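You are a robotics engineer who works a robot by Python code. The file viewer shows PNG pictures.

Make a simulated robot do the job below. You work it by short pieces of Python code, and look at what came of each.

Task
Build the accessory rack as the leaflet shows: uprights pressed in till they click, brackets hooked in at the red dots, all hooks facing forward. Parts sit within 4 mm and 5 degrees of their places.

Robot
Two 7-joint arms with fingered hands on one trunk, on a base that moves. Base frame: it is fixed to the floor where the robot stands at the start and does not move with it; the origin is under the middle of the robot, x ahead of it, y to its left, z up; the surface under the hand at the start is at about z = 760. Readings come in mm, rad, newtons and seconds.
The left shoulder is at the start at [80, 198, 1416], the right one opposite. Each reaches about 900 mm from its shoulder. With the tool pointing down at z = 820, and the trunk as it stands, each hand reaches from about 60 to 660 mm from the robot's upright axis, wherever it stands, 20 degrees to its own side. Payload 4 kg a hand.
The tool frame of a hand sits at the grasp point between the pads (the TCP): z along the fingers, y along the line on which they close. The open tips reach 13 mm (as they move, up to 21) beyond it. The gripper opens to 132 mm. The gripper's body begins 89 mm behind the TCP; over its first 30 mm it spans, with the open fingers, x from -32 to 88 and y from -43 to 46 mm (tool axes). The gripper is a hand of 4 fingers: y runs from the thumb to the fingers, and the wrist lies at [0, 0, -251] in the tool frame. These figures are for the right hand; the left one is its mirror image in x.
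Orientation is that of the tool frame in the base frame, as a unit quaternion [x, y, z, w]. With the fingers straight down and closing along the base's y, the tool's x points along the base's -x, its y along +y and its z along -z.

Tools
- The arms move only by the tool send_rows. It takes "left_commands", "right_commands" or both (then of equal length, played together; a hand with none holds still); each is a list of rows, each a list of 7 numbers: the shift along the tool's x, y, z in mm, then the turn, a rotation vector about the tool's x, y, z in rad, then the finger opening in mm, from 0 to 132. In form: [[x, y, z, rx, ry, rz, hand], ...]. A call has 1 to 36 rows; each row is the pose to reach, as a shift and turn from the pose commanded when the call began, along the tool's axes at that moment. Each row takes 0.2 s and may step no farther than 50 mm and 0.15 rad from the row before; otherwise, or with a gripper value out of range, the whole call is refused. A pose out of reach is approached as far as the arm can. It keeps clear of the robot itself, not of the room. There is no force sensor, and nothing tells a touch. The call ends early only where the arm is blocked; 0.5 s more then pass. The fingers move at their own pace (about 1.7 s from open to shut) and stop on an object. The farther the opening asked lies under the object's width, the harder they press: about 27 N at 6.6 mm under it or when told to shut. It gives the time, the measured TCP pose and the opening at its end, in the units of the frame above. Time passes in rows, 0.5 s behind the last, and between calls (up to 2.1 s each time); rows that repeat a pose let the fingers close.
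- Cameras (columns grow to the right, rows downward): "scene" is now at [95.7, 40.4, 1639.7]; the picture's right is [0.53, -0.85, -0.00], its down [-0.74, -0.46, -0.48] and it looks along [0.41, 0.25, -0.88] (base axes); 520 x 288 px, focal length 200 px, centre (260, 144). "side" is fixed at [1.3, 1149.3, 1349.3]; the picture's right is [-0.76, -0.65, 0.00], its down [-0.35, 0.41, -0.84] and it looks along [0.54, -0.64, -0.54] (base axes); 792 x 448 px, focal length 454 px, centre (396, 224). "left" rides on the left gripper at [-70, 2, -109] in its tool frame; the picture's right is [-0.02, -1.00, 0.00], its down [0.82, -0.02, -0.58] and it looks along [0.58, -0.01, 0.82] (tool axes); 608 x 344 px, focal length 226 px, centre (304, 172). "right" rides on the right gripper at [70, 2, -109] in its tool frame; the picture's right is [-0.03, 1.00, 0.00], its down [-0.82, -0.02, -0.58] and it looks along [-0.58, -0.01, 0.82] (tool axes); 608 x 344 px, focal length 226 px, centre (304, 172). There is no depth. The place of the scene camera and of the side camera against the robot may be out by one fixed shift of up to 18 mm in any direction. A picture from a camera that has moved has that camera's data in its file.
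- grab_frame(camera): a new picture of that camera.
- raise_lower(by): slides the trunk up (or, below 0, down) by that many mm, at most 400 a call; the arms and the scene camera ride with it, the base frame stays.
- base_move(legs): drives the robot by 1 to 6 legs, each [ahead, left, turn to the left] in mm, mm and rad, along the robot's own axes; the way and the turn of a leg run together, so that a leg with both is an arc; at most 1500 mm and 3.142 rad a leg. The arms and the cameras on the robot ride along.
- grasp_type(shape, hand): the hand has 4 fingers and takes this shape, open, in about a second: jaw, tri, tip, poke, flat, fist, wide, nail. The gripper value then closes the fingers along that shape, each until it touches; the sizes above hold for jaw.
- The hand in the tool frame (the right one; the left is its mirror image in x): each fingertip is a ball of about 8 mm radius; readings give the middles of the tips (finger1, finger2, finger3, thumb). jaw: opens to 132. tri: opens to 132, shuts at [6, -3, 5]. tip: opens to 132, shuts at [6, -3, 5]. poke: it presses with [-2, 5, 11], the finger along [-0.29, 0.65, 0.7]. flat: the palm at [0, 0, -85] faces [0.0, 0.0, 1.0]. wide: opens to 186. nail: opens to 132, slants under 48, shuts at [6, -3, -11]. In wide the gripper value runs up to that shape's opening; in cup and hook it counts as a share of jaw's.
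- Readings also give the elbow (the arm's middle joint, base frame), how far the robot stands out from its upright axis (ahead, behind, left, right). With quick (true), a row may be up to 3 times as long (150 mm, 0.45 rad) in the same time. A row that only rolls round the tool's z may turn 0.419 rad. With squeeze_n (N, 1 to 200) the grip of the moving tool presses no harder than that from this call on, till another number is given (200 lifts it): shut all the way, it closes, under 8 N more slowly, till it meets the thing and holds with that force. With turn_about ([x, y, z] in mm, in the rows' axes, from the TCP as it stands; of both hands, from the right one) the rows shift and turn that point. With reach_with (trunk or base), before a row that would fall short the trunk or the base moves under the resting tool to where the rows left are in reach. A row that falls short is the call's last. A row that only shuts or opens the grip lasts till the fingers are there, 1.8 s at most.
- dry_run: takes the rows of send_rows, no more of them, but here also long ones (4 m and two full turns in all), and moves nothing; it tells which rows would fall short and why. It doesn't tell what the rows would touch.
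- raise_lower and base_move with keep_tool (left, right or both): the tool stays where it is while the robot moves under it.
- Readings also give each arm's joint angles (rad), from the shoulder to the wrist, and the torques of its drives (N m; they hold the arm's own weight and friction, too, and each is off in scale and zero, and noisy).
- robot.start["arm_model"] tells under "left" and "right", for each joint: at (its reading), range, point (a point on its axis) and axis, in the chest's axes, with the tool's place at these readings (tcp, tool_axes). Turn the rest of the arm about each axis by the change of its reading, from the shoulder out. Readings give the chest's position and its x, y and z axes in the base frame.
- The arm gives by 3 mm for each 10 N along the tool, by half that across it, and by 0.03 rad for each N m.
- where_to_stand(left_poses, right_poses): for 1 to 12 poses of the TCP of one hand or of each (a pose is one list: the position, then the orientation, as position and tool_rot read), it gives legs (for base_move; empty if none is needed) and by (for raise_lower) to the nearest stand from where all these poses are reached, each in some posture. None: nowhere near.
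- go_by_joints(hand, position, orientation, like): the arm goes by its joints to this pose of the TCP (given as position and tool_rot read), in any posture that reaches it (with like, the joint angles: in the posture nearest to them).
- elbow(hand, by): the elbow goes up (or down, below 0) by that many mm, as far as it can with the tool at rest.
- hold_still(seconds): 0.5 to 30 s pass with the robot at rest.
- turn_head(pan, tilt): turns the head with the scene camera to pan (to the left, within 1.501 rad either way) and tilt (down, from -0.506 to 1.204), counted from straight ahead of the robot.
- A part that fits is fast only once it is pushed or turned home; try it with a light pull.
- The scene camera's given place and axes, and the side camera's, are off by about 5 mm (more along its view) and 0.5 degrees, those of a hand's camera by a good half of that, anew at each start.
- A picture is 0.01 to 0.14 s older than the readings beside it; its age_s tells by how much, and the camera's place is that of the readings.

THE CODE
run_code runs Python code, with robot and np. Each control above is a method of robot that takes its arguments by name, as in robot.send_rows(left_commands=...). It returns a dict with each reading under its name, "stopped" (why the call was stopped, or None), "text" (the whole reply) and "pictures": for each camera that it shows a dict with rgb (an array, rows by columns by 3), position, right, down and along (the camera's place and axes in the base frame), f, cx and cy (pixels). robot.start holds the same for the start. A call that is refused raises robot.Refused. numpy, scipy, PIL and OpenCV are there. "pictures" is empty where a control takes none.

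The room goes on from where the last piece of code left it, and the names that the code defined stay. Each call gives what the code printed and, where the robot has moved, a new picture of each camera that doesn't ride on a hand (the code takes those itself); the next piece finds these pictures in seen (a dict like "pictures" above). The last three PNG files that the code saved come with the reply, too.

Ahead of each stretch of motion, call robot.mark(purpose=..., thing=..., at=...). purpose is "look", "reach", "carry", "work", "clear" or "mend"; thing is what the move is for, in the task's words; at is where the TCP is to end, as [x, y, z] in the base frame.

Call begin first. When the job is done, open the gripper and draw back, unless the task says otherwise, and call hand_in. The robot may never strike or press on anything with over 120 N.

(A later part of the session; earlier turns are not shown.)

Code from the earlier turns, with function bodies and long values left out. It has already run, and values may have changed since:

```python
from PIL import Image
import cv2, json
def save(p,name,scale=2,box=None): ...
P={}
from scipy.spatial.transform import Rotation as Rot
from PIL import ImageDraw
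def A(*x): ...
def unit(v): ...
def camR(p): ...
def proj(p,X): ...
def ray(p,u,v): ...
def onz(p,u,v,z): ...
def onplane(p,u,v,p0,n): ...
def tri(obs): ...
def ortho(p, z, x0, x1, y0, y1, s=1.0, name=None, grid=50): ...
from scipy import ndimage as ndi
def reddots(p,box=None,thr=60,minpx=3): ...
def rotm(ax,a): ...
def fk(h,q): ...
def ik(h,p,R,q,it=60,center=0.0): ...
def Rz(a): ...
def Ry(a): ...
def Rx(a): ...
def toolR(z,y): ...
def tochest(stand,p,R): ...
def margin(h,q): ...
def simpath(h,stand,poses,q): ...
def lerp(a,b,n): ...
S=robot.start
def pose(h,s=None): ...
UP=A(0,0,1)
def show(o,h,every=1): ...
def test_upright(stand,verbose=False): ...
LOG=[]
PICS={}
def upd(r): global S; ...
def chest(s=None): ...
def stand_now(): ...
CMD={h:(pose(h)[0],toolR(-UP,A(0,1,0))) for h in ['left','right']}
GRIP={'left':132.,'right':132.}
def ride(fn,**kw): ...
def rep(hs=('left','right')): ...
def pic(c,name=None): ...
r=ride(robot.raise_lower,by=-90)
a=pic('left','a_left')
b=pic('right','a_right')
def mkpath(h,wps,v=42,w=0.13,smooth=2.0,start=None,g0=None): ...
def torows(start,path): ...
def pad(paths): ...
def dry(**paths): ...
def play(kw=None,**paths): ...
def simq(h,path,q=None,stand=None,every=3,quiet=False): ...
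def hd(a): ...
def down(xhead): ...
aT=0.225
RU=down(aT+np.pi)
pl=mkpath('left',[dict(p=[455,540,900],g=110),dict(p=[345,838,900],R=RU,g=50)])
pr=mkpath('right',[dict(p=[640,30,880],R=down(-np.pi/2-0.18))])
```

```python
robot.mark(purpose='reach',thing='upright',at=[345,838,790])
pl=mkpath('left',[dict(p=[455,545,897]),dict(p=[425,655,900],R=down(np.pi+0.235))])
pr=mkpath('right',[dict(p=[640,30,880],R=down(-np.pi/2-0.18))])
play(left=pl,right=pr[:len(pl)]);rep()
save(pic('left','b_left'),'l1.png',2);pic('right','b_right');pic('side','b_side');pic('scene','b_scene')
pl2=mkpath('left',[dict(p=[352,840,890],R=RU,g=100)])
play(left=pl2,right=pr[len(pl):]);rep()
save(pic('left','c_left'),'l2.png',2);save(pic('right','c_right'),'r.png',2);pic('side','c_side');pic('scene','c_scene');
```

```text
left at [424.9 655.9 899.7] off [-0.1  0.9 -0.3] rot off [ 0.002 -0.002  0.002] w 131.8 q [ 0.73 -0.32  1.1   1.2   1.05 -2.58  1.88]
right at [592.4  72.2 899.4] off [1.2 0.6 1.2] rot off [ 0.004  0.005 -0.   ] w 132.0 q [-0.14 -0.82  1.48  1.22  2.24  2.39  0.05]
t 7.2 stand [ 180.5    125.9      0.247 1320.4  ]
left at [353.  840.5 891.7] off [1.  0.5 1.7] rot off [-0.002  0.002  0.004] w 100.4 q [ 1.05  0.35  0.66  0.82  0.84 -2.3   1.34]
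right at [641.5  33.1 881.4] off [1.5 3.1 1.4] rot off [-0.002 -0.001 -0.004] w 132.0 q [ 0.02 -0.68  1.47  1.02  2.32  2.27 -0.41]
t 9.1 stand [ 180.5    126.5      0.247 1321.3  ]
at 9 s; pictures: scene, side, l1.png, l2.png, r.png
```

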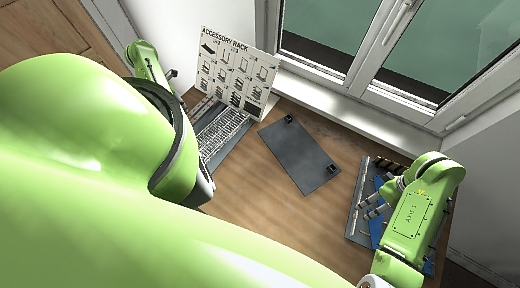

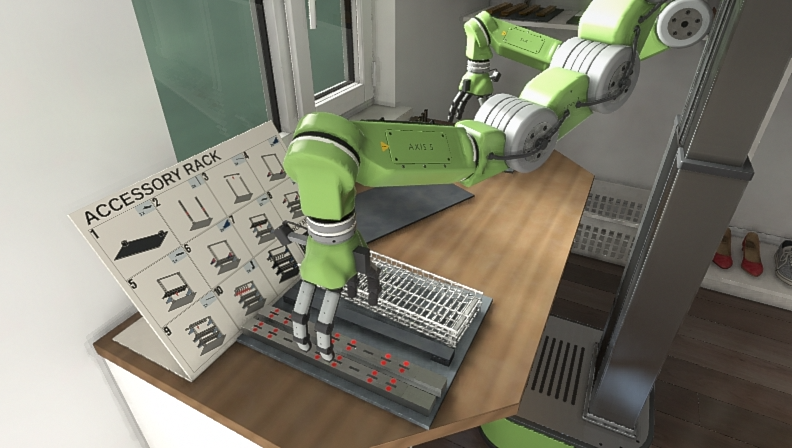

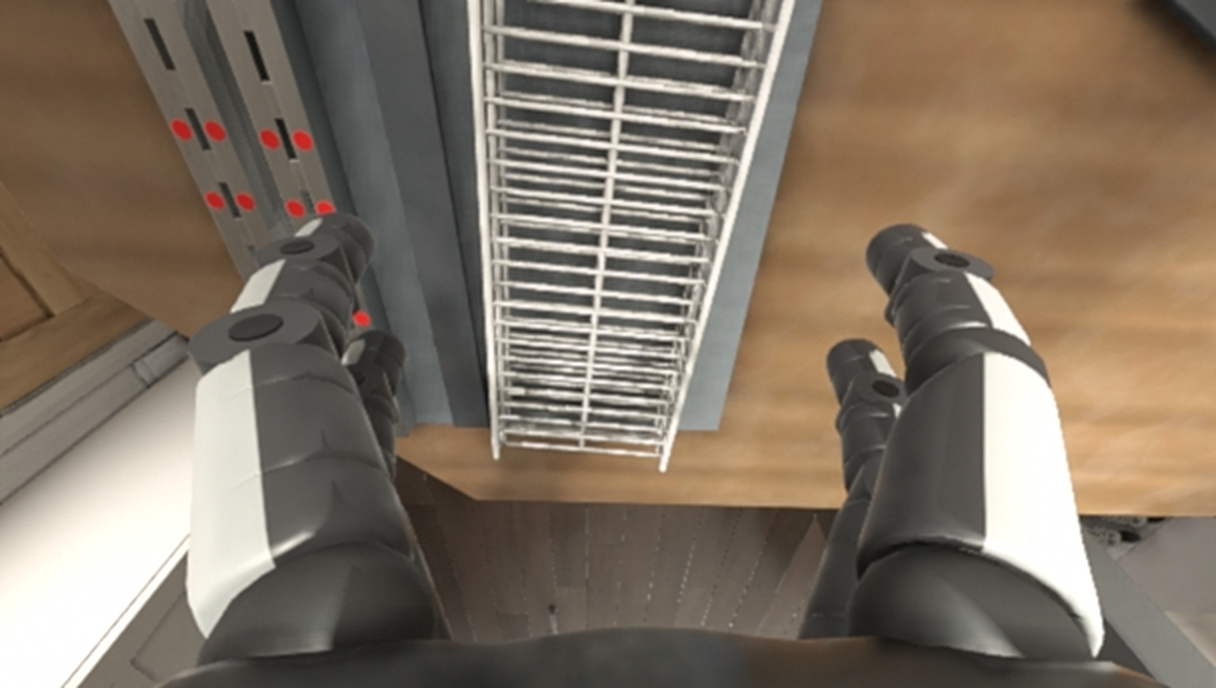

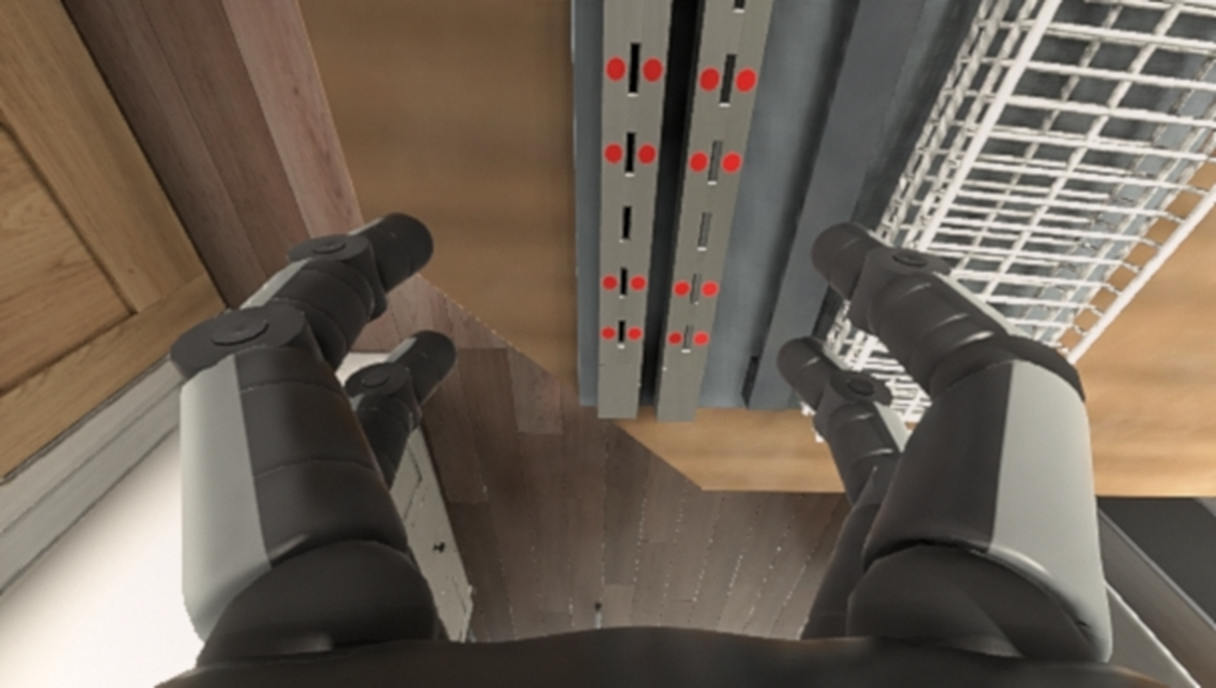

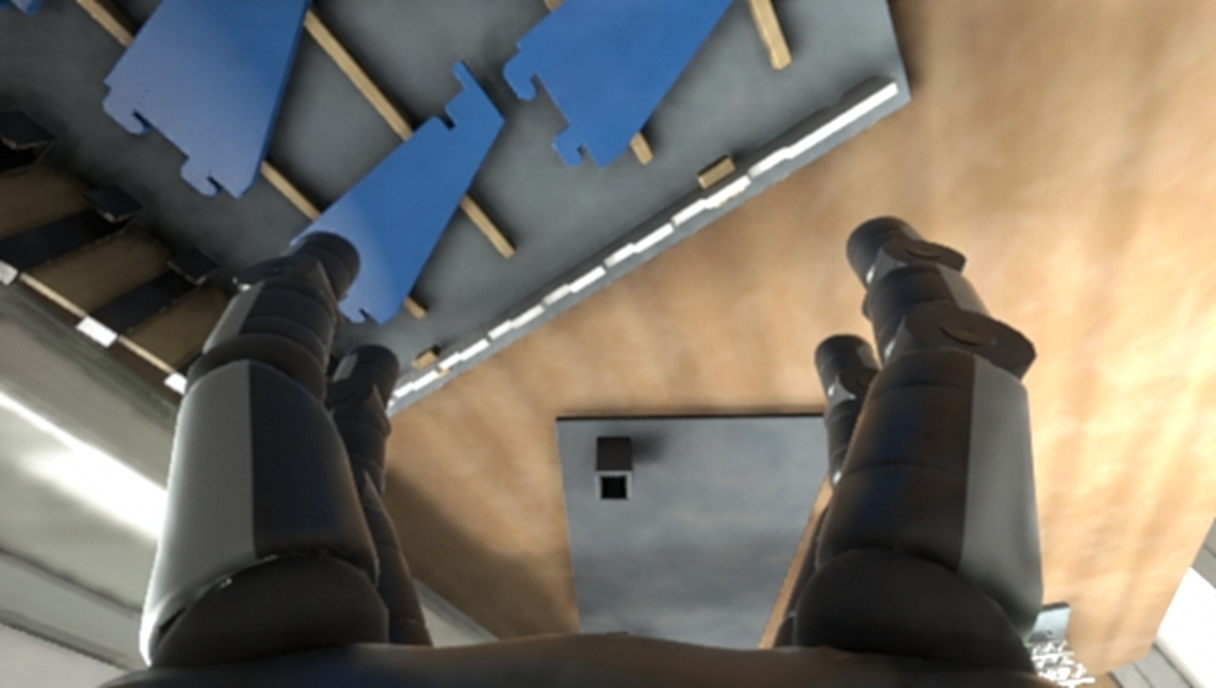

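```python
for nm in ['b_left','c_left']:
    D=reddots(PICS[nm],thr=80,minpx=10)
    print(nm)
    for u,v,n in D: print(round(u,2),round(v,2),n,onz(PICS[nm],u,v,785).round(1))
ortho(PICS['c_left'],785,200,460,700,900,5,'o1.png',20)
save(PICS['c_left'],'o2.png',6,(260,0,440,220))
save(PICS['c_right'],'o3.png',5,(0,0,260,210))
```

```text
b_left
90.77 64.87 75.0 [404.4 852.4 785. ]
107.36 65.42 71.0 [407.8 837.8 785. ]
134.88 69.63 70.0 [410.6 813.9 785. ]
151.26 70.19 75.0 [414.  799.3 785. ]
107.44 100.24 56.0 [372.8 844.9 785. ]
122.66 100.8 54.0 [376.2 830.3 785. ]
147.7 104.31 59.0 [378.9 806.5 785. ]
162.24 103.88 47.0 [383.2 792.3 785. ]
180.82 159.41 46.0 [319.1 777.1 785. ]
c_left
307.95 34.44 91.0 [405.9 851.  785. ]
326.35 34.94 90.0 [409.3 836.4 785. ]
354.9 39.6 90.0 [412.  812.7 785. ]
372.99 40.13 95.0 [415.4 798.1 785. ]
306.75 76.61 66.0 [374.4 843.7 785. ]
323.44 77.04 70.0 [377.8 829.1 785. ]
349.4 80.91 73.0 [380.5 805.3 785. ]
365.81 81.27 76.0 [383.9 790.8 785. ]
304.98 141.3 40.0 [311.3 828.9 785. ]
319.02 141.52 44.0 [314.8 814.4 785. ]
340.98 144.26 44.0 [317.5 790.7 785. ]
354.88 144.58 46.0 [320.8 776.1 785. ]
304.34 166.6 33.0 [279.8 821.5 785. ]
317.32 166.81 36.0 [283.2 807.  785. ]
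337.7 169.1 33.0 [286.  783.3 785. ]
350.58 169.27 35.0 [289.5 768.9 785. ]
at 9 s; pictures: o1.png, o2.png, o3.png
```

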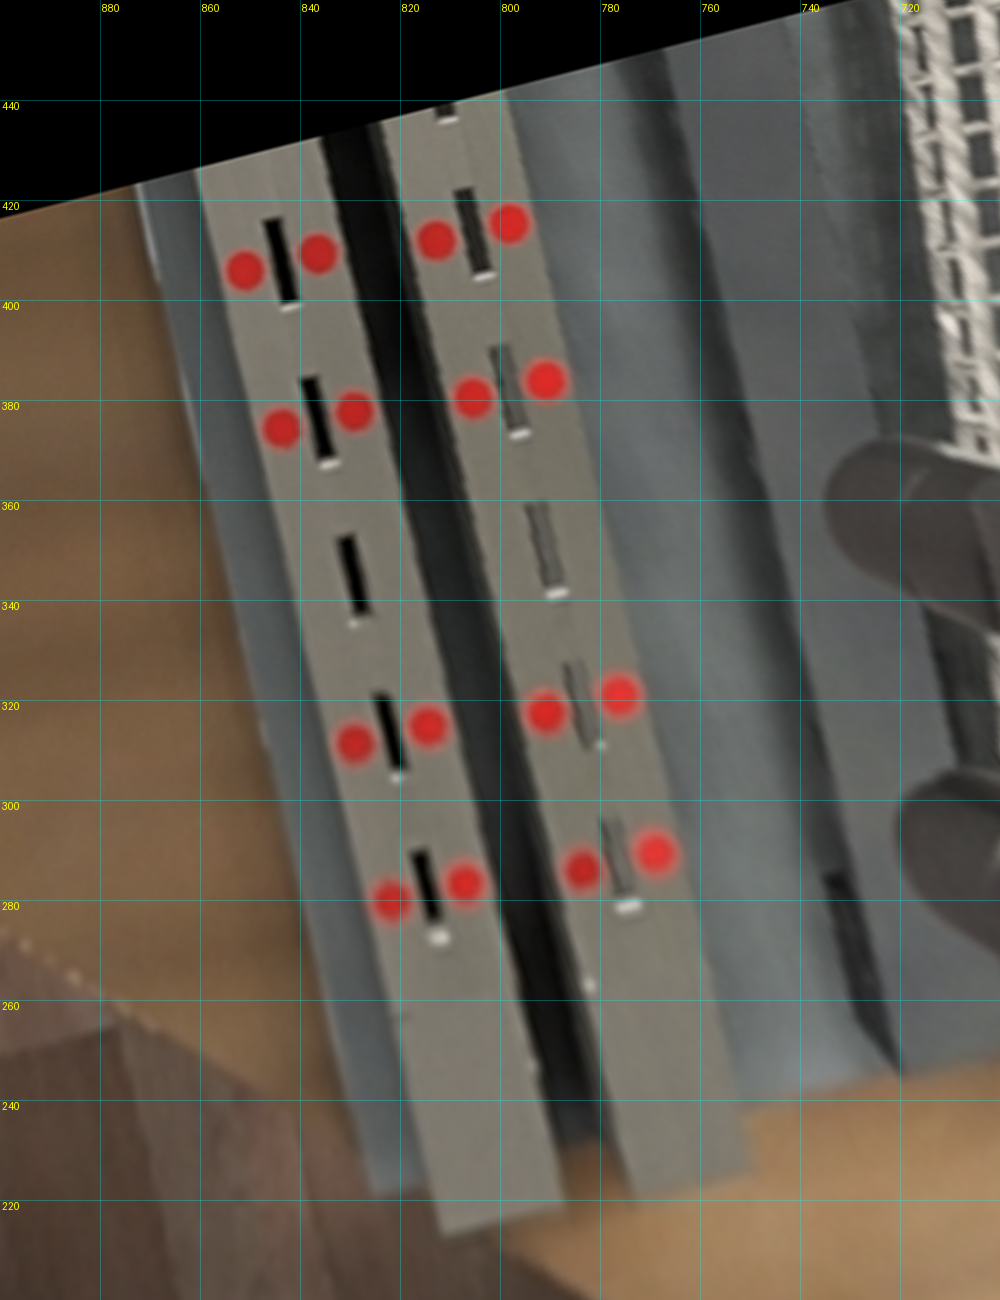

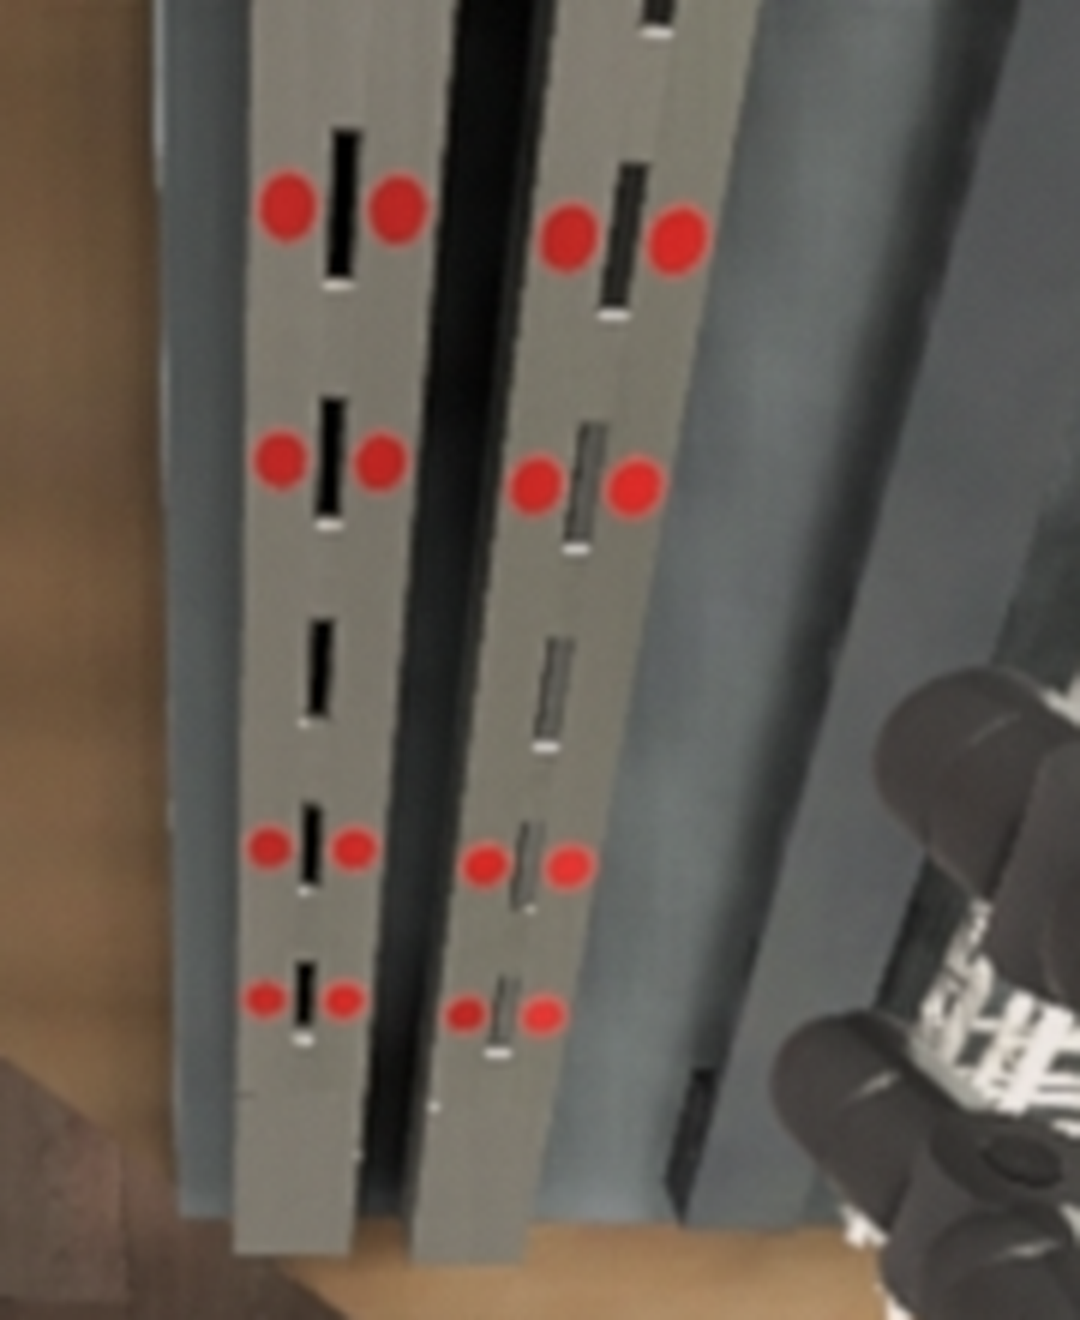

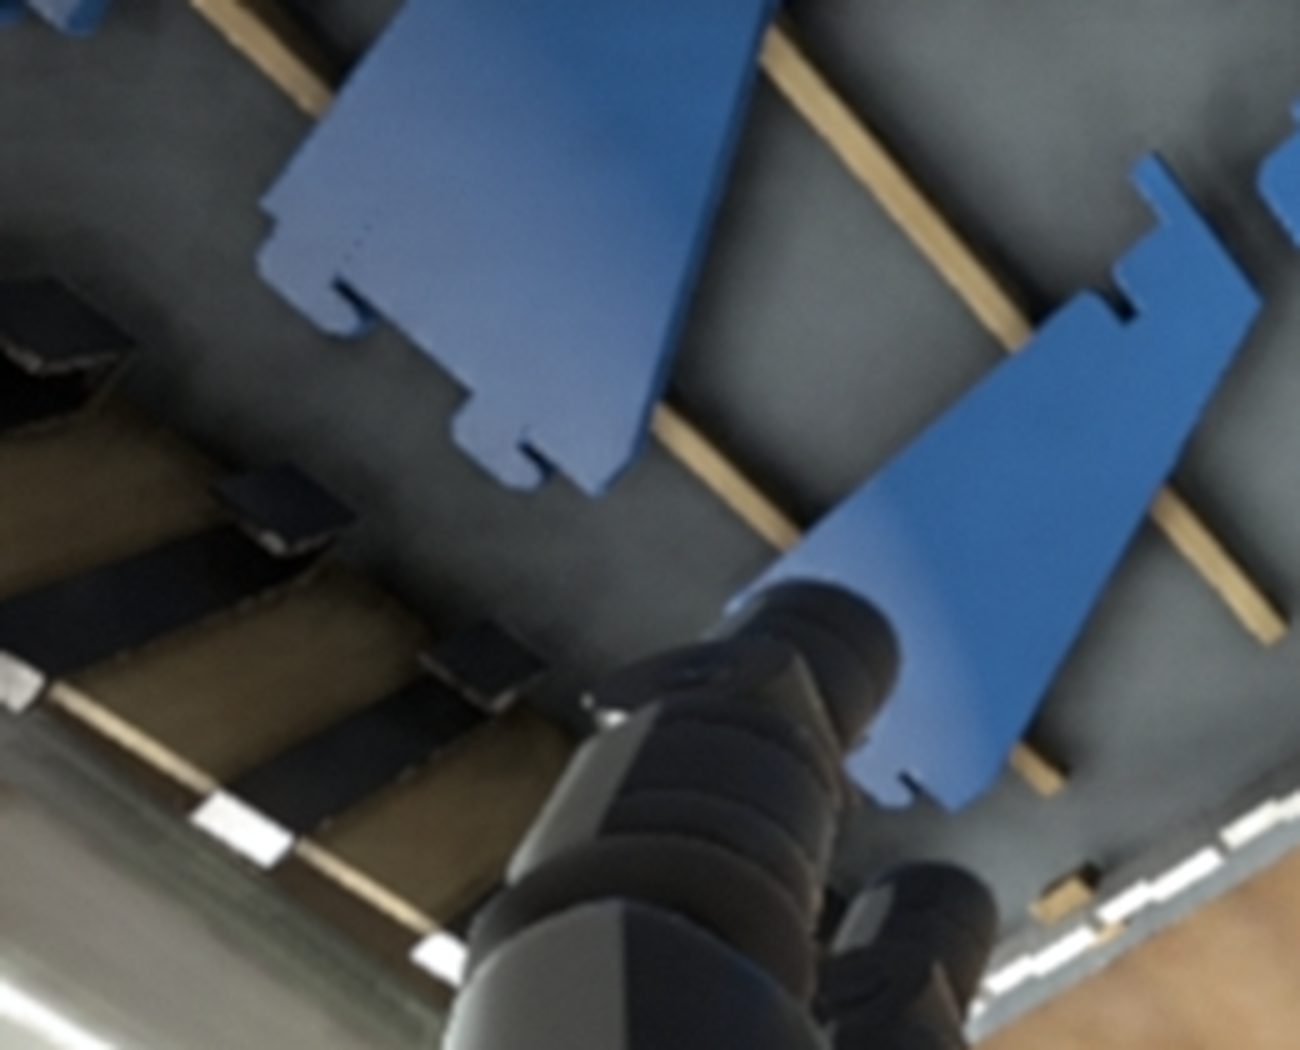

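```python
MOUNT0={'left':(A(-70,2,-109),None),'right':(A(70,2,-109),None)}
for h in MOUNT0:
    Ms=[camR(p)@p['tool'][1] for p in PICS.values() if p['cam']==h];ts=[p['tool'][1].T@(p['position']-p['tool'][0]) for p in PICS.values() if p['cam']==h]
    U,_,Vt=np.linalg.svd(np.mean(Ms,0));MOUNT0[h]=(MOUNT0[h][0],U@Vt);print(h,np.mean(ts,0),np.std(ts,0),(U@Vt).round(4))
def toolcam(p,mount=None):
    t,M=(mount or MOUNT0)[p['cam']]
    return dict(rgb=p['rgb'],position=t,right=M[0],down=M[1],along=M[2],f=p['f'],cx=p['cx'],cy=p['cy'])
def overlay(p,name,segs=(),pts=(),balls=(),box=None,s=4,col=(0,255,0),grid=0,gamma=1):
    a=np.asarray(p['rgb']).astype(np.uint8)
    if gamma!=1: a=(255*(a/255.)**gamma).astype(np.uint8)
    im=Image.fromarray(a);box=box or (0,0,im.width,im.height);im=im.crop(box)
    im=im.resize((int(im.width*s),int(im.height*s)),Image.BICUBIC);d=ImageDraw.Draw(im,'RGBA')
    T=lambda uv:(uv-A(box[0],box[1]))*s
    if grid:
        for u in range(int(np.ceil(box[0]/grid)*grid),box[2],grid): d.line([((u-box[0])*s,0),((u-box[0])*s,8)],fill=(255,255,0,255));d.text(((u-box[0])*s+2,8),str(u),fill=(255,255,0,255))
        for v in range(int(np.ceil(box[1]/grid)*grid),box[3],grid): d.line([(0,(v-box[1])*s),(8,(v-box[1])*s)],fill=(255,255,0,255));d.text((10,(v-box[1])*s-5),str(v),fill=(255,255,0,255))
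    for sg in segs:
        c=sg[2] if len(sg)>2 else col
        X=np.array([sg[0],sg[1]],float);zz=(X-p['position'])@camR(p)[2]
        if zz.max()<10: continue
        if zz.min()<10:
            i=int(np.argmin(zz));X[i]=X[1-i]+(X[i]-X[1-i])*(zz[1-i]-10)/(zz[1-i]-zz[i])
        uv=T(proj(p,X));d.line([tuple(uv[0]),tuple(uv[1])],fill=tuple(c)+(200,))
    for X in pts:
        u,v=T(proj(p,X))[0];d.line([(u-4,v),(u+4,v)],fill=col+(255,));d.line([(u,v-4),(u,v+4)],fill=col+(255,))
    for X,r in balls:
        dv=A(X)-p['position'];L=np.linalg.norm(dv);e1=unit(np.cross(dv,A(.3,.5,.8)));e2=unit(np.cross(dv,e1))
        th=np.linspace(0,2*np.pi,40);C=A(X)-dv*(r/L)**2+r*np.sqrt(1-(r/L)**2)*(np.outer(np.cos(th),e1)+np.outer(np.sin(th),e2))
        d.line([tuple(x) for x in T(proj(p,C))],fill=col+(255,))
    if name: im.save(name)
    return im
def hcat(ims,name):
    W=sum(i.width for i in ims);Hh=max(i.height for i in ims);o=Image.new('RGB',(W,Hh));x=0
    for i in ims: o.paste(i,(x,0));x+=i.width
    if name: o.save(name)
    return o
def vcat(ims,name):
    Hh=sum(i.height for i in ims);W=max(i.width for i in ims);o=Image.new('RGB',(W,Hh));y=0
    for i in ims: o.paste(i,(0,y));y+=i.height
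    if name: o.save(name)
    return o
for nm,fn in [('c_left','o1.png'),('c_right','o2.png'),('a_left','o3.png')]:
    p=PICS[nm];tc=toolcam(p);ft=p['state'][p['cam']+'_fingertips'];print(ft)
    hcat([overlay(tc,None,balls=[(f,8) for f in ft],box=b,s=6,grid=20,gamma=.7) for b in [(130,95,240,215),(380,95,490,215)]],fn)
```

```text
left [ -69.496    1.508 -109.263] [0.973 0.899 0.926] [[-0.025 -1.     0.001]
 [ 0.816 -0.021 -0.577]
 [ 0.577 -0.013  0.817]]
right [  70.013    1.847 -109.224] [0.805 1.263 0.552] [[-0.025  1.     0.   ]
 [-0.816 -0.02  -0.578]
 [-0.578 -0.015  0.816]]
[[-18.1, 54.8, 5.1], [18.5, 54.2, 6.3], [17.9, -55.2, 5.5], [-18.2, -57.7, 4.5]]
[[18.1, 74.0, 4.8], [-18.3, 73.7, 4.9], [-18.2, -73.9, 4.7], [18.1, -74.4, 5.0]]
[[-18.2, 74.2, 4.8], [18.0, 73.8, 4.2], [17.8, -74.2, 4.7], [-17.6, -73.9, 5.0]]
at 9 s; pictures: o1.png, o2.png, o3.png
```

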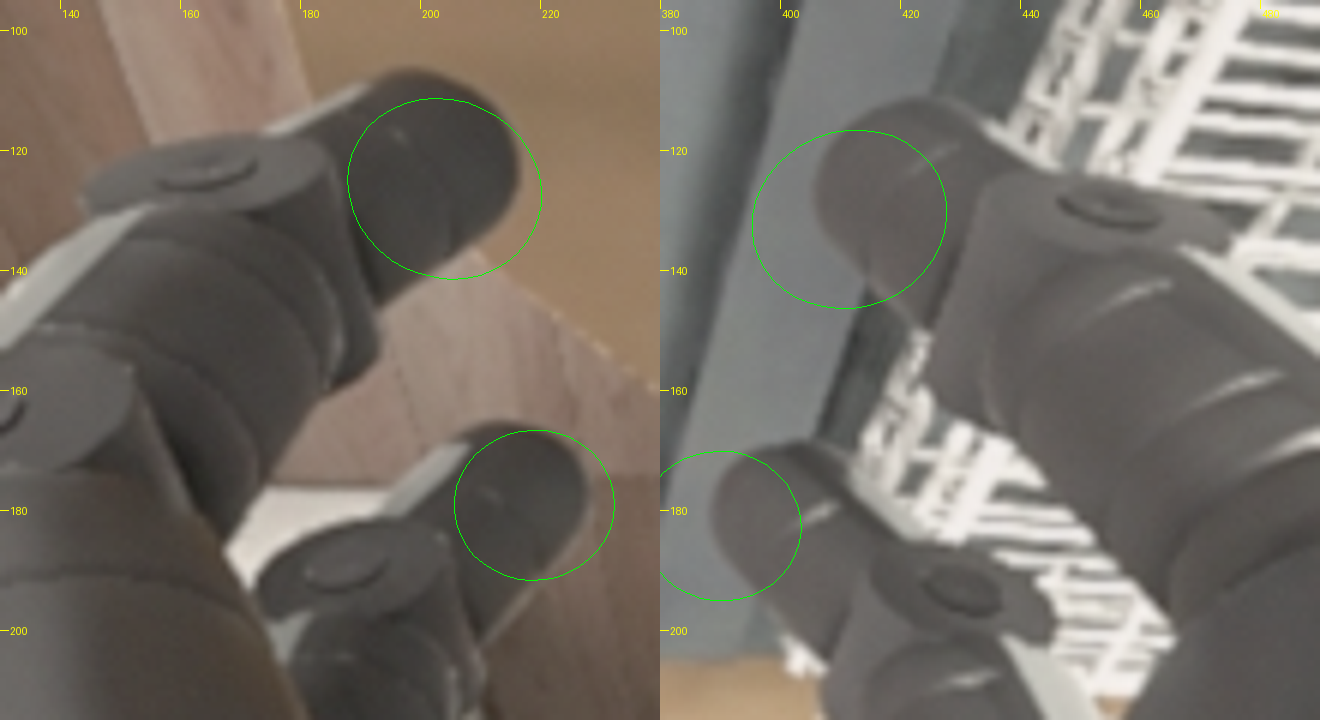

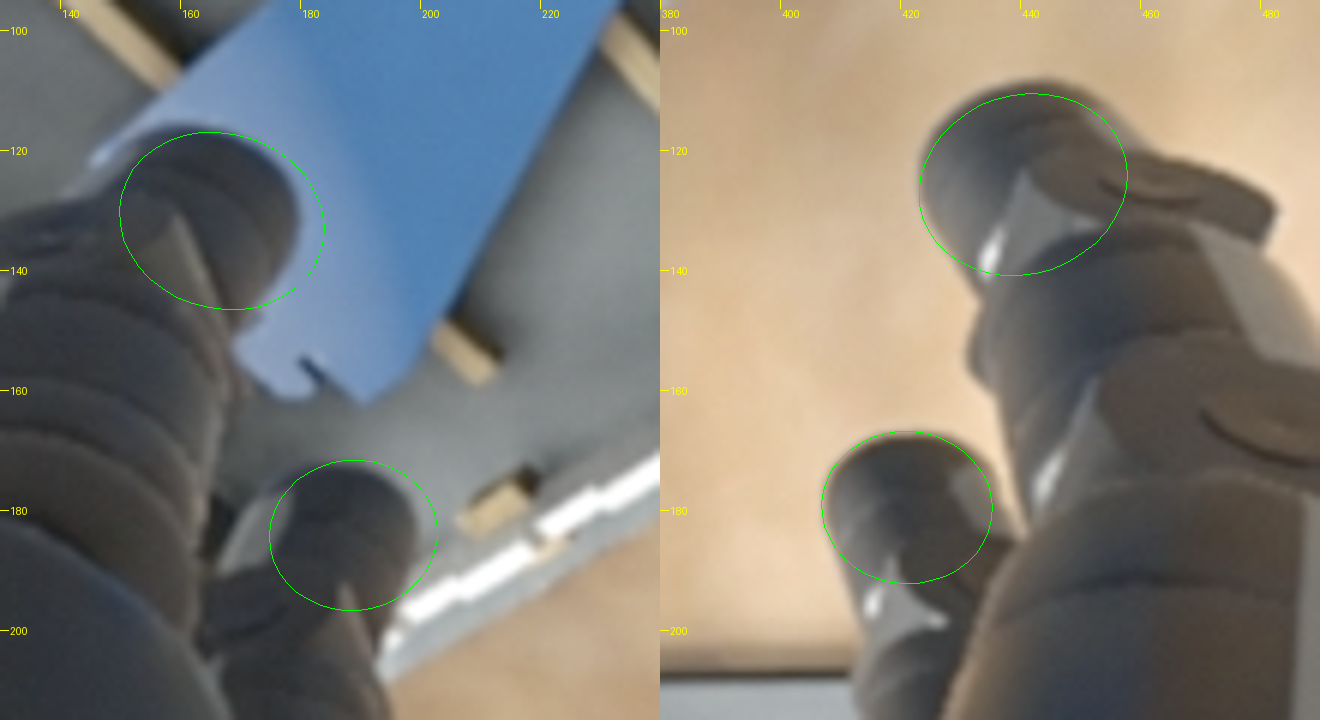

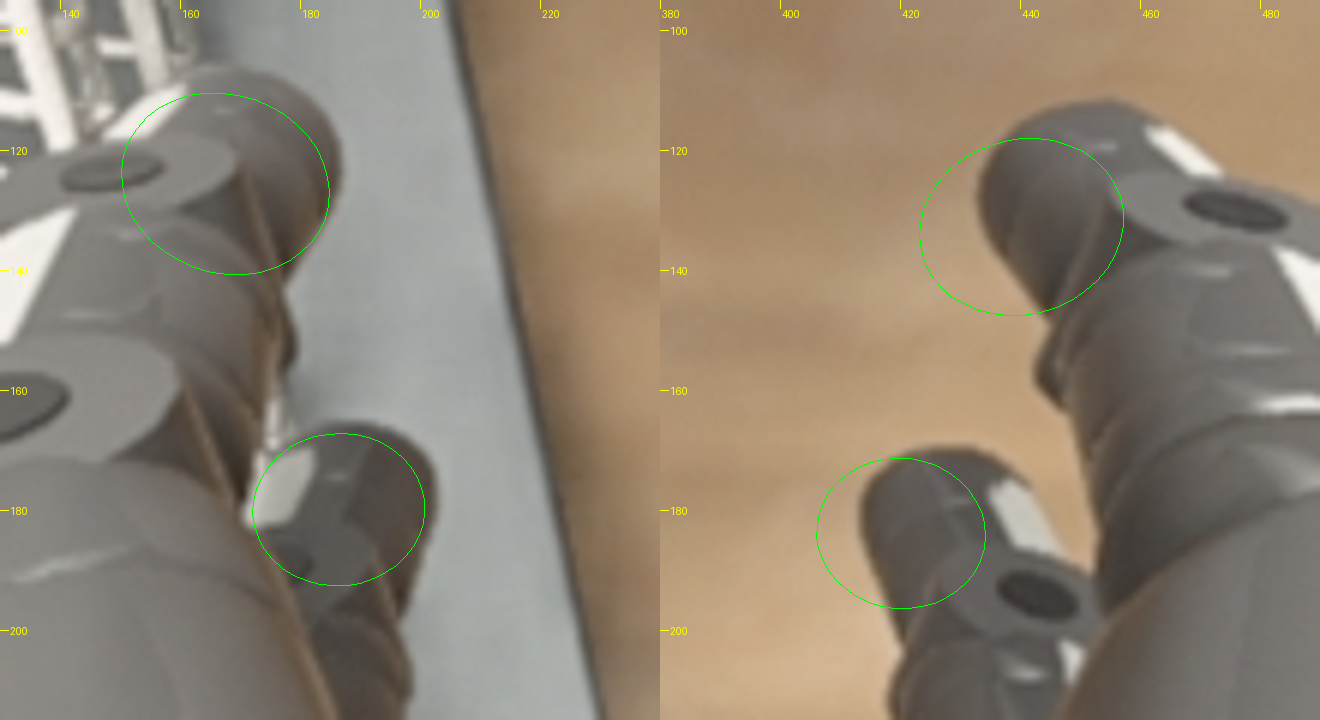

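```python
from scipy.optimize import least_squares
r=robot.grab_frame(camera='left');print(r.keys());print(r['text'])
def sample(img,uv):
    uv=np.asarray(uv);sh=uv.shape[:-1];c=uv.reshape(-1,2)-.5
    return np.stack([ndi.map_coordinates(img[...,k],[c[:,1],c[:,0]],order=1,mode='nearest') for k in range(img.shape[2])],-1).reshape(sh+(img.shape[2],))
def fimg(p):
    if '_f' not in p: p['_f']=cv2.GaussianBlur(np.asarray(p['rgb']).astype(np.float32),(0,0),0.6)
    return p['_f']
def edge_search(img,uv,nrm,rad=3,pol=0,chan=None,thr=4,along=0):
    ts=np.arange(-rad-1,rad+1.01,.25)
    pts=uv[:,None,:]+ts[None,:,None]*nrm[:,None,:]
    if along:
        tg=np.c_[-nrm[:,1],nrm[:,0]];pr=np.mean([sample(img,pts+k*tg[:,None,:]) for k in np.arange(-along,along+.1,1)],0)
    else: pr=sample(img,pts)
    if chan is not None: pr=(pr@np.array(chan,float))[...,None]
    g=pr[:,4:]-pr[:,:-4];tt=ts[2:-2]
    mag=np.linalg.norm(g,axis=2)/np.sqrt(g.shape[2])
    if pol: mag=np.clip(pol*g.mean(2),0,None)
    out=np.full(len(uv),np.nan);st=np.zeros(len(uv))
    for i in range(len(uv)):
        j=np.argmax(mag[i,2:-2])+2
        if mag[i,j]<thr or j<=2 or j>=len(tt)-3: continue
        sl=slice(max(j-4,0),j+5);w=np.clip(mag[i,sl]-0.6*mag[i,j],0,None)
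        out[i]=(w*tt[sl]).sum()/w.sum();st[i]=mag[i,j]
    return out,st
def mount_of(h,x):
    t,M=MOUNT0[h];return t+x[:3],M@Rot.from_rotvec(x[3:6]).as_matrix().T
TIPS=np.array([[18,74,4.8],[-18,74,4.8],[-18,-74,4.8],[18,-74,4.8]],float)
TIPOBS={}
def tip_res(h,x,obs):
    t,M=mount_of(h,x);res=[]
    for k,uv in obs:
        d=np.c_[(uv[:,0]-304)/225.8,(uv[:,1]-172)/225.8,np.ones(len(uv))]@M;d/=np.linalg.norm(d,axis=1)[:,None]
        res.append(np.linalg.norm(np.cross(d,TIPS[k]-t),axis=1)-x[6])
    return np.concatenate(res)
XM={}
for h,nms,x in [('left',['start_left','a_left','b_left'],np.array([-2,3.,2,0,0,0,7.7])),('right',['start_right','a_right','b_right','c_right'],np.array([0,1.,1,0,0,0,7.7]))]:
    for it in range(3):
        obs=[]
        for nm in nms:
            p=PICS[nm];tc=toolcam(p,{h:mount_of(h,x)})
            for k in range(4):
                c=proj(tc,TIPS[k])[0];sg=1 if c[0]<304 else -1
                th=np.radians(np.linspace(-100,25,14));dirs=np.c_[sg*np.cos(th),np.sin(th)]
                rr=np.arange(8,24,.25);uv=[]
                for dd in dirs:
                    e=tip_res(h,x,[(k,c+rr[:,None]*dd)]);uv.append(c+rr[np.argmin(abs(e))]*dd)
                uv=np.array(uv);o,st=edge_search(fimg(p),uv,dirs,rad=4 if it==0 else 2.5,pol=1,thr=9);ok=~np.isnan(o)
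                obs.append((k,uv[ok]+o[ok,None]*dirs[ok]))
        f=lambda x:np.r_[tip_res(h,x,obs)/1.0,x[:3]/3,x[3:6]/.005]
        x=least_squares(f,x,loss='soft_l1').x
    XM[h]=x;TIPOBS[h]=obs;e=tip_res(h,x,obs);print(h,x.round(4),'rms',e.std(),len(e))
MOUNT={h:mount_of(h,XM[h]) for h in XM}
for nm,fn in [('a_left','o1.png'),('c_right','o2.png')]:
    p=PICS[nm];tc=toolcam(p,MOUNT)
    hcat([overlay(tc,None,balls=[(f,XM[p['cam']][6]) for f in TIPS],box=b,s=6,grid=20,gamma=.7) for b in [(130,95,240,215),(380,95,490,215)]],fn)
```

```text
dict_keys(['stopped', 'text', 'taken', 'pictures'])
taken
left [ 4.062  2.611  2.233  0.001 -0.004  0.004  8.092] rms 0.23052593045390432 141
right [-2.521  1.613  1.844  0.002  0.008  0.002  8.145] rms 0.3137685741445202 199
at 9 s; pictures: o1.png, o2.png
```

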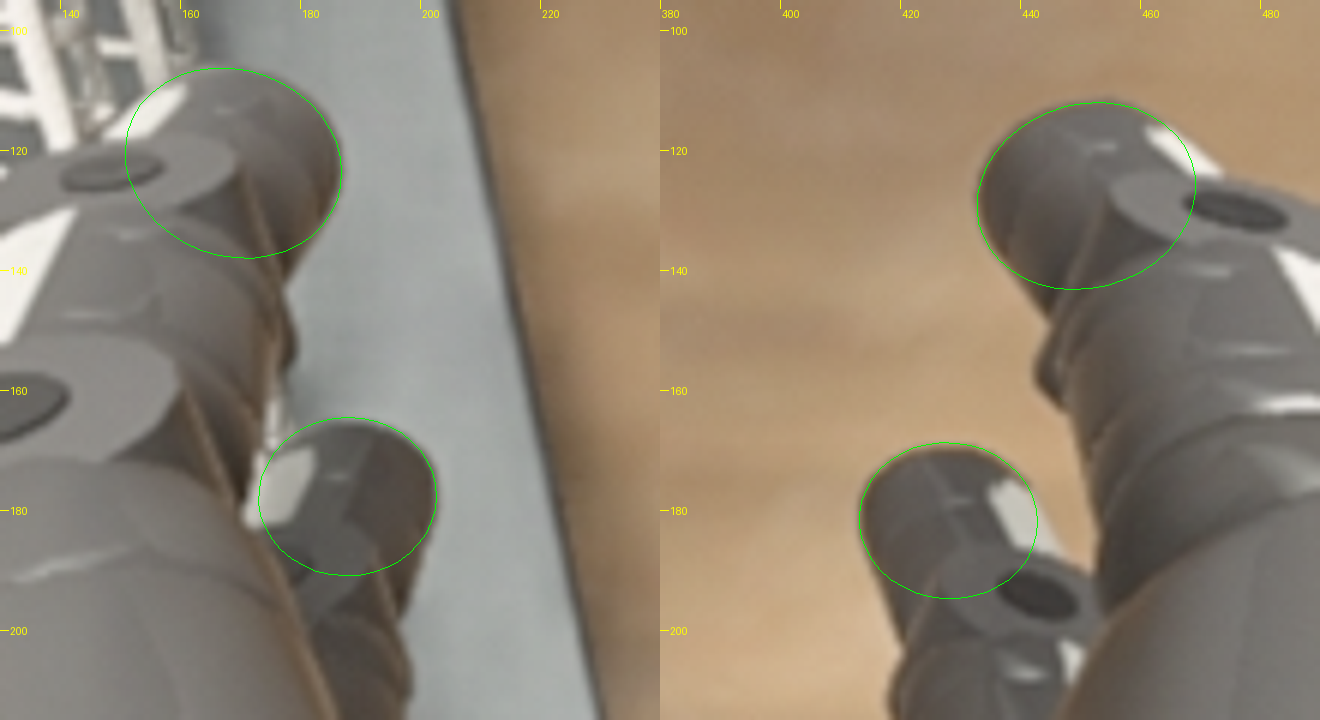

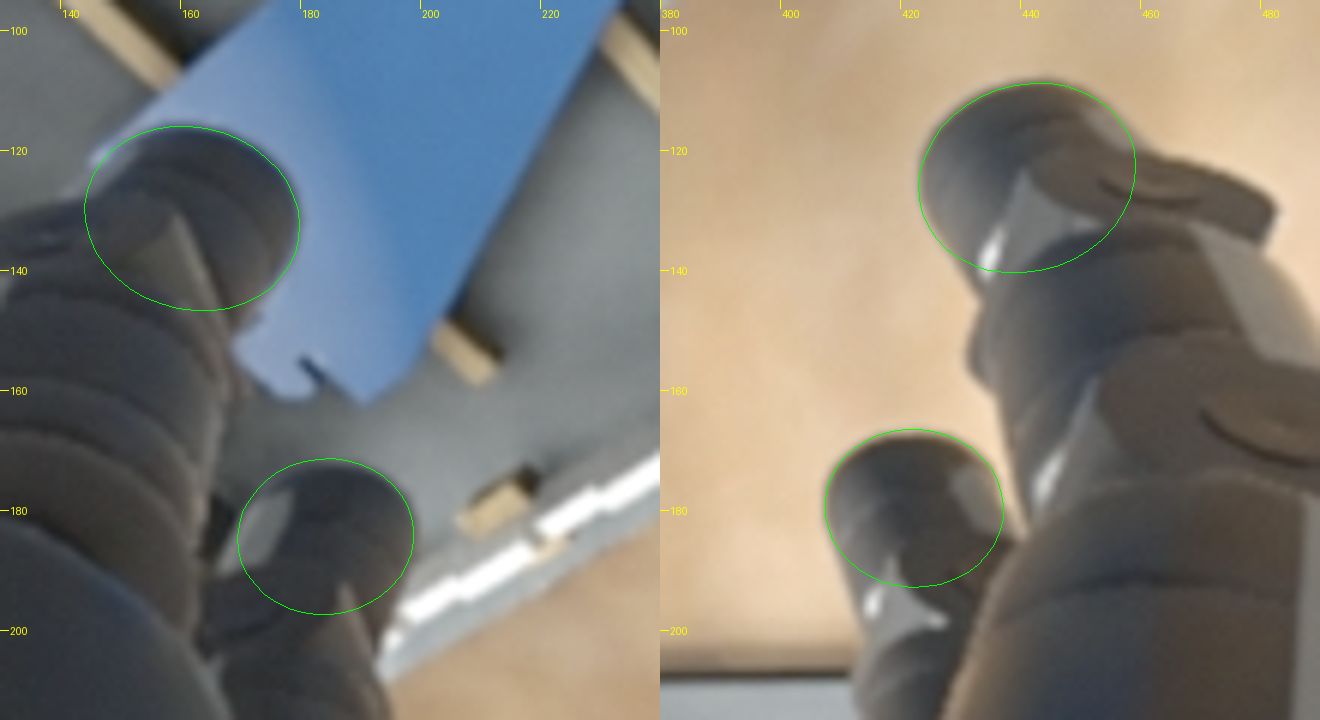

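```python
def avgR(Rs,w=None):
    U,_,Vt=np.linalg.svd(np.average(Rs,0,w));return U@Vt
def toolpose(p):
    if '_T' in p: return p['_T']
    t,M=MOUNT0[p['cam']];R2=camR(p).T@M;R=avgR([R2,p['tool'][1]]);t2=A(p['position'])-R@t
    p['_T']=((t2+p['tool'][0])/2,R);return p['_T']
class BA:
    def __init__(s): s.v={};s.mu={};s.sg={};s.terms=[]
    def add(s,k,val,sig,mu=None):
        val=np.atleast_1d(np.array(val,float));s.v[k]=val.copy();s.mu[k]=val.copy() if mu is None else np.atleast_1d(np.array(mu,float));s.sg[k]=np.broadcast_to(np.array(sig,float),val.shape).copy()
    def tool(s,nm,v=None):
        v=v or s.v;t,R=toolpose(PICS[nm]);d=v.get('d_'+nm,np.zeros(6));return t+d[:3],Rot.from_rotvec(d[3:]).as_matrix()@R
    def cam(s,nm,v=None):
        v=v or s.v;p=PICS[nm];c=p['cam']
        if c in('left','right'):
            t,R=s.tool(nm,v);mt,M=mount_of(c,v['m_'+c]);pos=t+R@mt;Mw=M@R.T
        else:
            x=v['m_'+c];M0=camR(p);d=v.get('d_'+nm,np.zeros(6))
            if c=='side': p0=PICS['start_side'];M0=camR(p0);pos=A(p0['position'])+x[:3]
            else: pos=A(p['position'])+M0.T@x[:3]+d[:3]
            Mw=Rot.from_rotvec(x[3:6]).as_matrix()@M0@Rot.from_rotvec(d[3:]).as_matrix().T
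        return dict(rgb=p['rgb'],position=pos,right=Mw[0],down=Mw[1],along=Mw[2],f=p['f'],cx=p['cx'],cy=p['cy'],M=Mw)
    def usepic(s,nm,sp=0.6,sr=0.0017):
        if PICS[nm]['cam']!='side' and 'd_'+nm not in s.v: s.add('d_'+nm,np.zeros(6),[sp]*3+[sr]*3)
    def term(s,name,keys,fn):
        s.terms=[t for t in s.terms if t[0]!=name]+[(name,list(keys),fn)]
    def ckeys(s,nm): s.usepic(nm);return ['m_'+PICS[nm]['cam']]+(['d_'+nm] if 'd_'+nm in s.v else [])
    def points(s,name,nm,keys,Xf,uv,sig=0.3):
        uv=np.array(uv,float).reshape(-1,2)
        s.term(name,s.ckeys(nm)+list(keys),lambda v:((fproj(s.cam(nm,v),Xf(v))-uv)/sig).ravel())
    def solve(s,free=None,iters=8,verbose=True,only=None):
        terms=[t for t in s.terms if only is None or only(t[0])]
        ks=[k for k in s.v if (free is None or k in free) and any(k in t[1] for t in terms)]
        terms=[t for t in terms if any(k in ks for k in t[1])]
        off={};n=0
        for k in ks: off[k]=n;n+=len(s.v[k])
        for it in range(iters):
            Hh=np.zeros((n,n));g=np.zeros(n)
            for k in ks:
                i=slice(off[k],off[k]+len(s.v[k]));Hh[i,i]+=np.diag(1/s.sg[k]**2);g[i]+=(s.v[k]-s.mu[k])/s.sg[k]**2
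            for name,keys,fn in terms:
                r0=fn(s.v);cols=[];idx=[]
                if len(r0)==0: continue
                for k in keys:
                    if k not in off: continue
                    for j in range(len(s.v[k])):
                        e=min(s.sg[k][j],1)*1e-3;old=s.v[k][j];s.v[k][j]=old+e;cols.append((fn(s.v)-r0)/e);s.v[k][j]=old;idx.append(off[k]+j)
                J=np.array(cols).T;c0=getattr(fn,'c',2.0)*(4 if it<2 else 1);w=1/np.sqrt(1+(r0/c0)**2) if it<4 else 1/(1+(r0/c0)**2)
                Hh[np.ix_(idx,idx)]+=J.T@(J*w[:,None]);g[idx]+=J.T@(w*r0)
            dx=-np.linalg.solve(Hh,g)
            for k in ks: s.v[k]=s.v[k]+dx[off[k]:off[k]+len(s.v[k])]
        C=np.linalg.inv(Hh);s.C=C;s.off=off;s.sd={k:np.sqrt(np.diag(C))[off[k]:off[k]+len(s.v[k])] for k in ks}
        if verbose: print({t[0]:round(float(np.sqrt(np.mean(t[2](s.v)**2))),2) for t in terms if len(t[2](s.v))})
    def pr(s,*ks):
        for k in ks: print(k,np.array2string(s.v[k],precision=4,suppress_small=True),'+-',np.array2string(s.sd[k],precision=4,suppress_small=True) if k in s.sd else '')
def fproj(c,X):
    q=(np.atleast_2d(X)-c['position'])@c['M'].T
    return np.c_[c['cx']+c['f']*q[:,0]/q[:,2],c['cy']+c['f']*q[:,1]/q[:,2]]
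B=BA()
for h in ['left','right']:
    B.add('m_'+h,XM[h][:6],[3]*3+[.005]*3,np.zeros(6))
B.add('tipr',[8.1,0,0],[.5,1,1])
def tipterm(h):
    def fn(v):
        t,M=mount_of(h,v['m_'+h]);res=[]
        for k,uv in TIPOBS[h]:
            d=np.c_[(uv[:,0]-304)/225.8,(uv[:,1]-172)/225.8,np.ones(len(uv))]@M;d/=np.linalg.norm(d,axis=1)[:,None]
            T=TIPS[k]+A(0,np.sign(TIPS[k][1])*v['tipr'][1],v['tipr'][2])
            res.append(np.linalg.norm(np.cross(d,T-t),axis=1)-v['tipr'][0])
        return np.concatenate(res)/1.6
    return fn
for h in ['left','right']: B.term('tips_'+h,['m_'+h,'tipr'],tipterm(h))
B.add('m_side',np.zeros(6),[12]*3+[.009]*3);B.add('m_scene',np.zeros(6),[12]*3+[.009]*3)
B.add('dot',[32,7.4],[0.5,.5])
KD=[0,1,3,4,7,8]
def dots_local(v): # upright frame: x = out of the slotted face, y lateral, z along the tube, origin at lowest slot's middle on the face
    return np.array([[0,sy*v['dot'][1],k*v['dot'][0]] for k in KD for sy in(1,-1)])
def lying(x): # x,y,z,heading
    return x[:3],np.c_[UP,-np.cross(UP,hd(x[3])),hd(x[3])]
B.add('U1',[281.5,814.3,787,0.228],[20,20,20,.1]);B.add('U2',[287.7,776,787,0.228],[20,20,20,.1])
def adddots(nm,key,posef,keys=None,tol=5,sig=0.25,thr=70,minpx=4):
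    D=reddots(PICS[nm],thr=thr,minpx=minpx)
    if len(D)==0: return 0
    def Xall(v):
        t,R=posef(v);return dots_local(v)@R.T+t
    uv=fproj(B.cam(nm),Xall(B.v));idx=[];obs=[]
    for i,x in enumerate(uv):
        dd=np.linalg.norm(D[:,:2]-x,axis=1);j=np.argmin(dd)
        if dd[j]<tol and 5<x[0]<2*PICS[nm]['cx']-5 and 5<x[1]<2*PICS[nm]['cy']-5: idx.append(i);obs.append(D[j,:2])
    if idx: B.points(f'dots_{nm}_{key}',nm,(keys or [key])+['dot'],lambda v:Xall(v)[idx],obs,sig)
    return len(idx)
B.v['m_side'][:3]=[-3,-6,-2]
for it in range(2):
    for nm in ['b_left','c_left','start_side']:
        for k in ['U1','U2']: print(nm,k,adddots(nm,k,lambda v,k=k:lying(v[k]),tol=5 if nm!='start_side' else 4),end='; ')
    B.solve()
B.pr('m_left','m_right','m_side','tipr','dot','U1','U2')
```

```text
b_left U1 4; b_left U2 5; c_left U1 8; c_left U2 7; start_side U1 12; start_side U2 11; {'tips_left': 0.11, 'tips_right': 0.17, 'dots_b_left_U1': 0.16, 'dots_b_left_U2': 1.26, 'dots_c_left_U1': 0.14, 'dots_c_left_U2': 0.14, 'dots_start_side_U1': 0.28, 'dots_start_side_U2': 0.2}
b_left U1 4; b_left U2 5; c_left U1 8; c_left U2 8; start_side U1 12; start_side U2 11; {'tips_left': 0.11, 'tips_right': 0.17, 'dots_b_left_U1': 0.16, 'dots_b_left_U2': 1.26, 'dots_c_left_U1': 0.14, 'dots_c_left_U2': 0.13, 'dots_start_side_U1': 0.28, 'dots_start_side_U2': 0.2}
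m_left [ 4.2025  2.2812  2.6982 -0.001  -0.0008  0.0044] +- [0.6087 0.5727 1.1692 0.0031 0.0031 0.0024]
m_right [-2.3967  1.3101  2.4406  0.0001  0.0016  0.0011] +- [0.6669 0.7749 1.2033 0.0042 0.0046 0.0028]
m_side [-10.9808  -3.5556   2.3182   0.0004  -0.0005  -0.001 ] +- [3.4013 4.259  3.9478 0.0057 0.0044 0.0034]
tipr [ 7.8572 -0.813  -0.5635] +- [0.2887 0.5266 0.9154]
dot [32.0436  7.4016] +- [0.1494 0.0535]
U1 [278.6924 816.8381 784.7775   0.2253] +- [1.0991 0.6917 1.5854 0.003 ]
U2 [284.5958 778.9264 784.7009   0.2251] +- [1.0756 0.6665 1.5653 0.0029]
at 9 s; pictures: none, as the robot has not moved
```

```python
ims=[overlay(B.cam('c_right'),None,box=(275,200,335,260),s=10,grid=10,gamma=.6),overlay(B.cam('a_right'),None,box=(282,180,342,240),s=10,grid=10,gamma=.6)]
hcat(ims,'o1.png')
ims=[overlay(B.cam('c_side'),None,box=(316,185,356,225),s=15,grid=5,gamma=.6),overlay(B.cam('start_side'),None,box=(406,152,446,192),s=15,grid=5,gamma=.6)]
hcat(ims,'o2.png')
overlay(B.cam('b_right'),'o3.png',s=2,grid=20);
```

```text
at 9 s; pictures: o1.png, o2.png, o3.png
```

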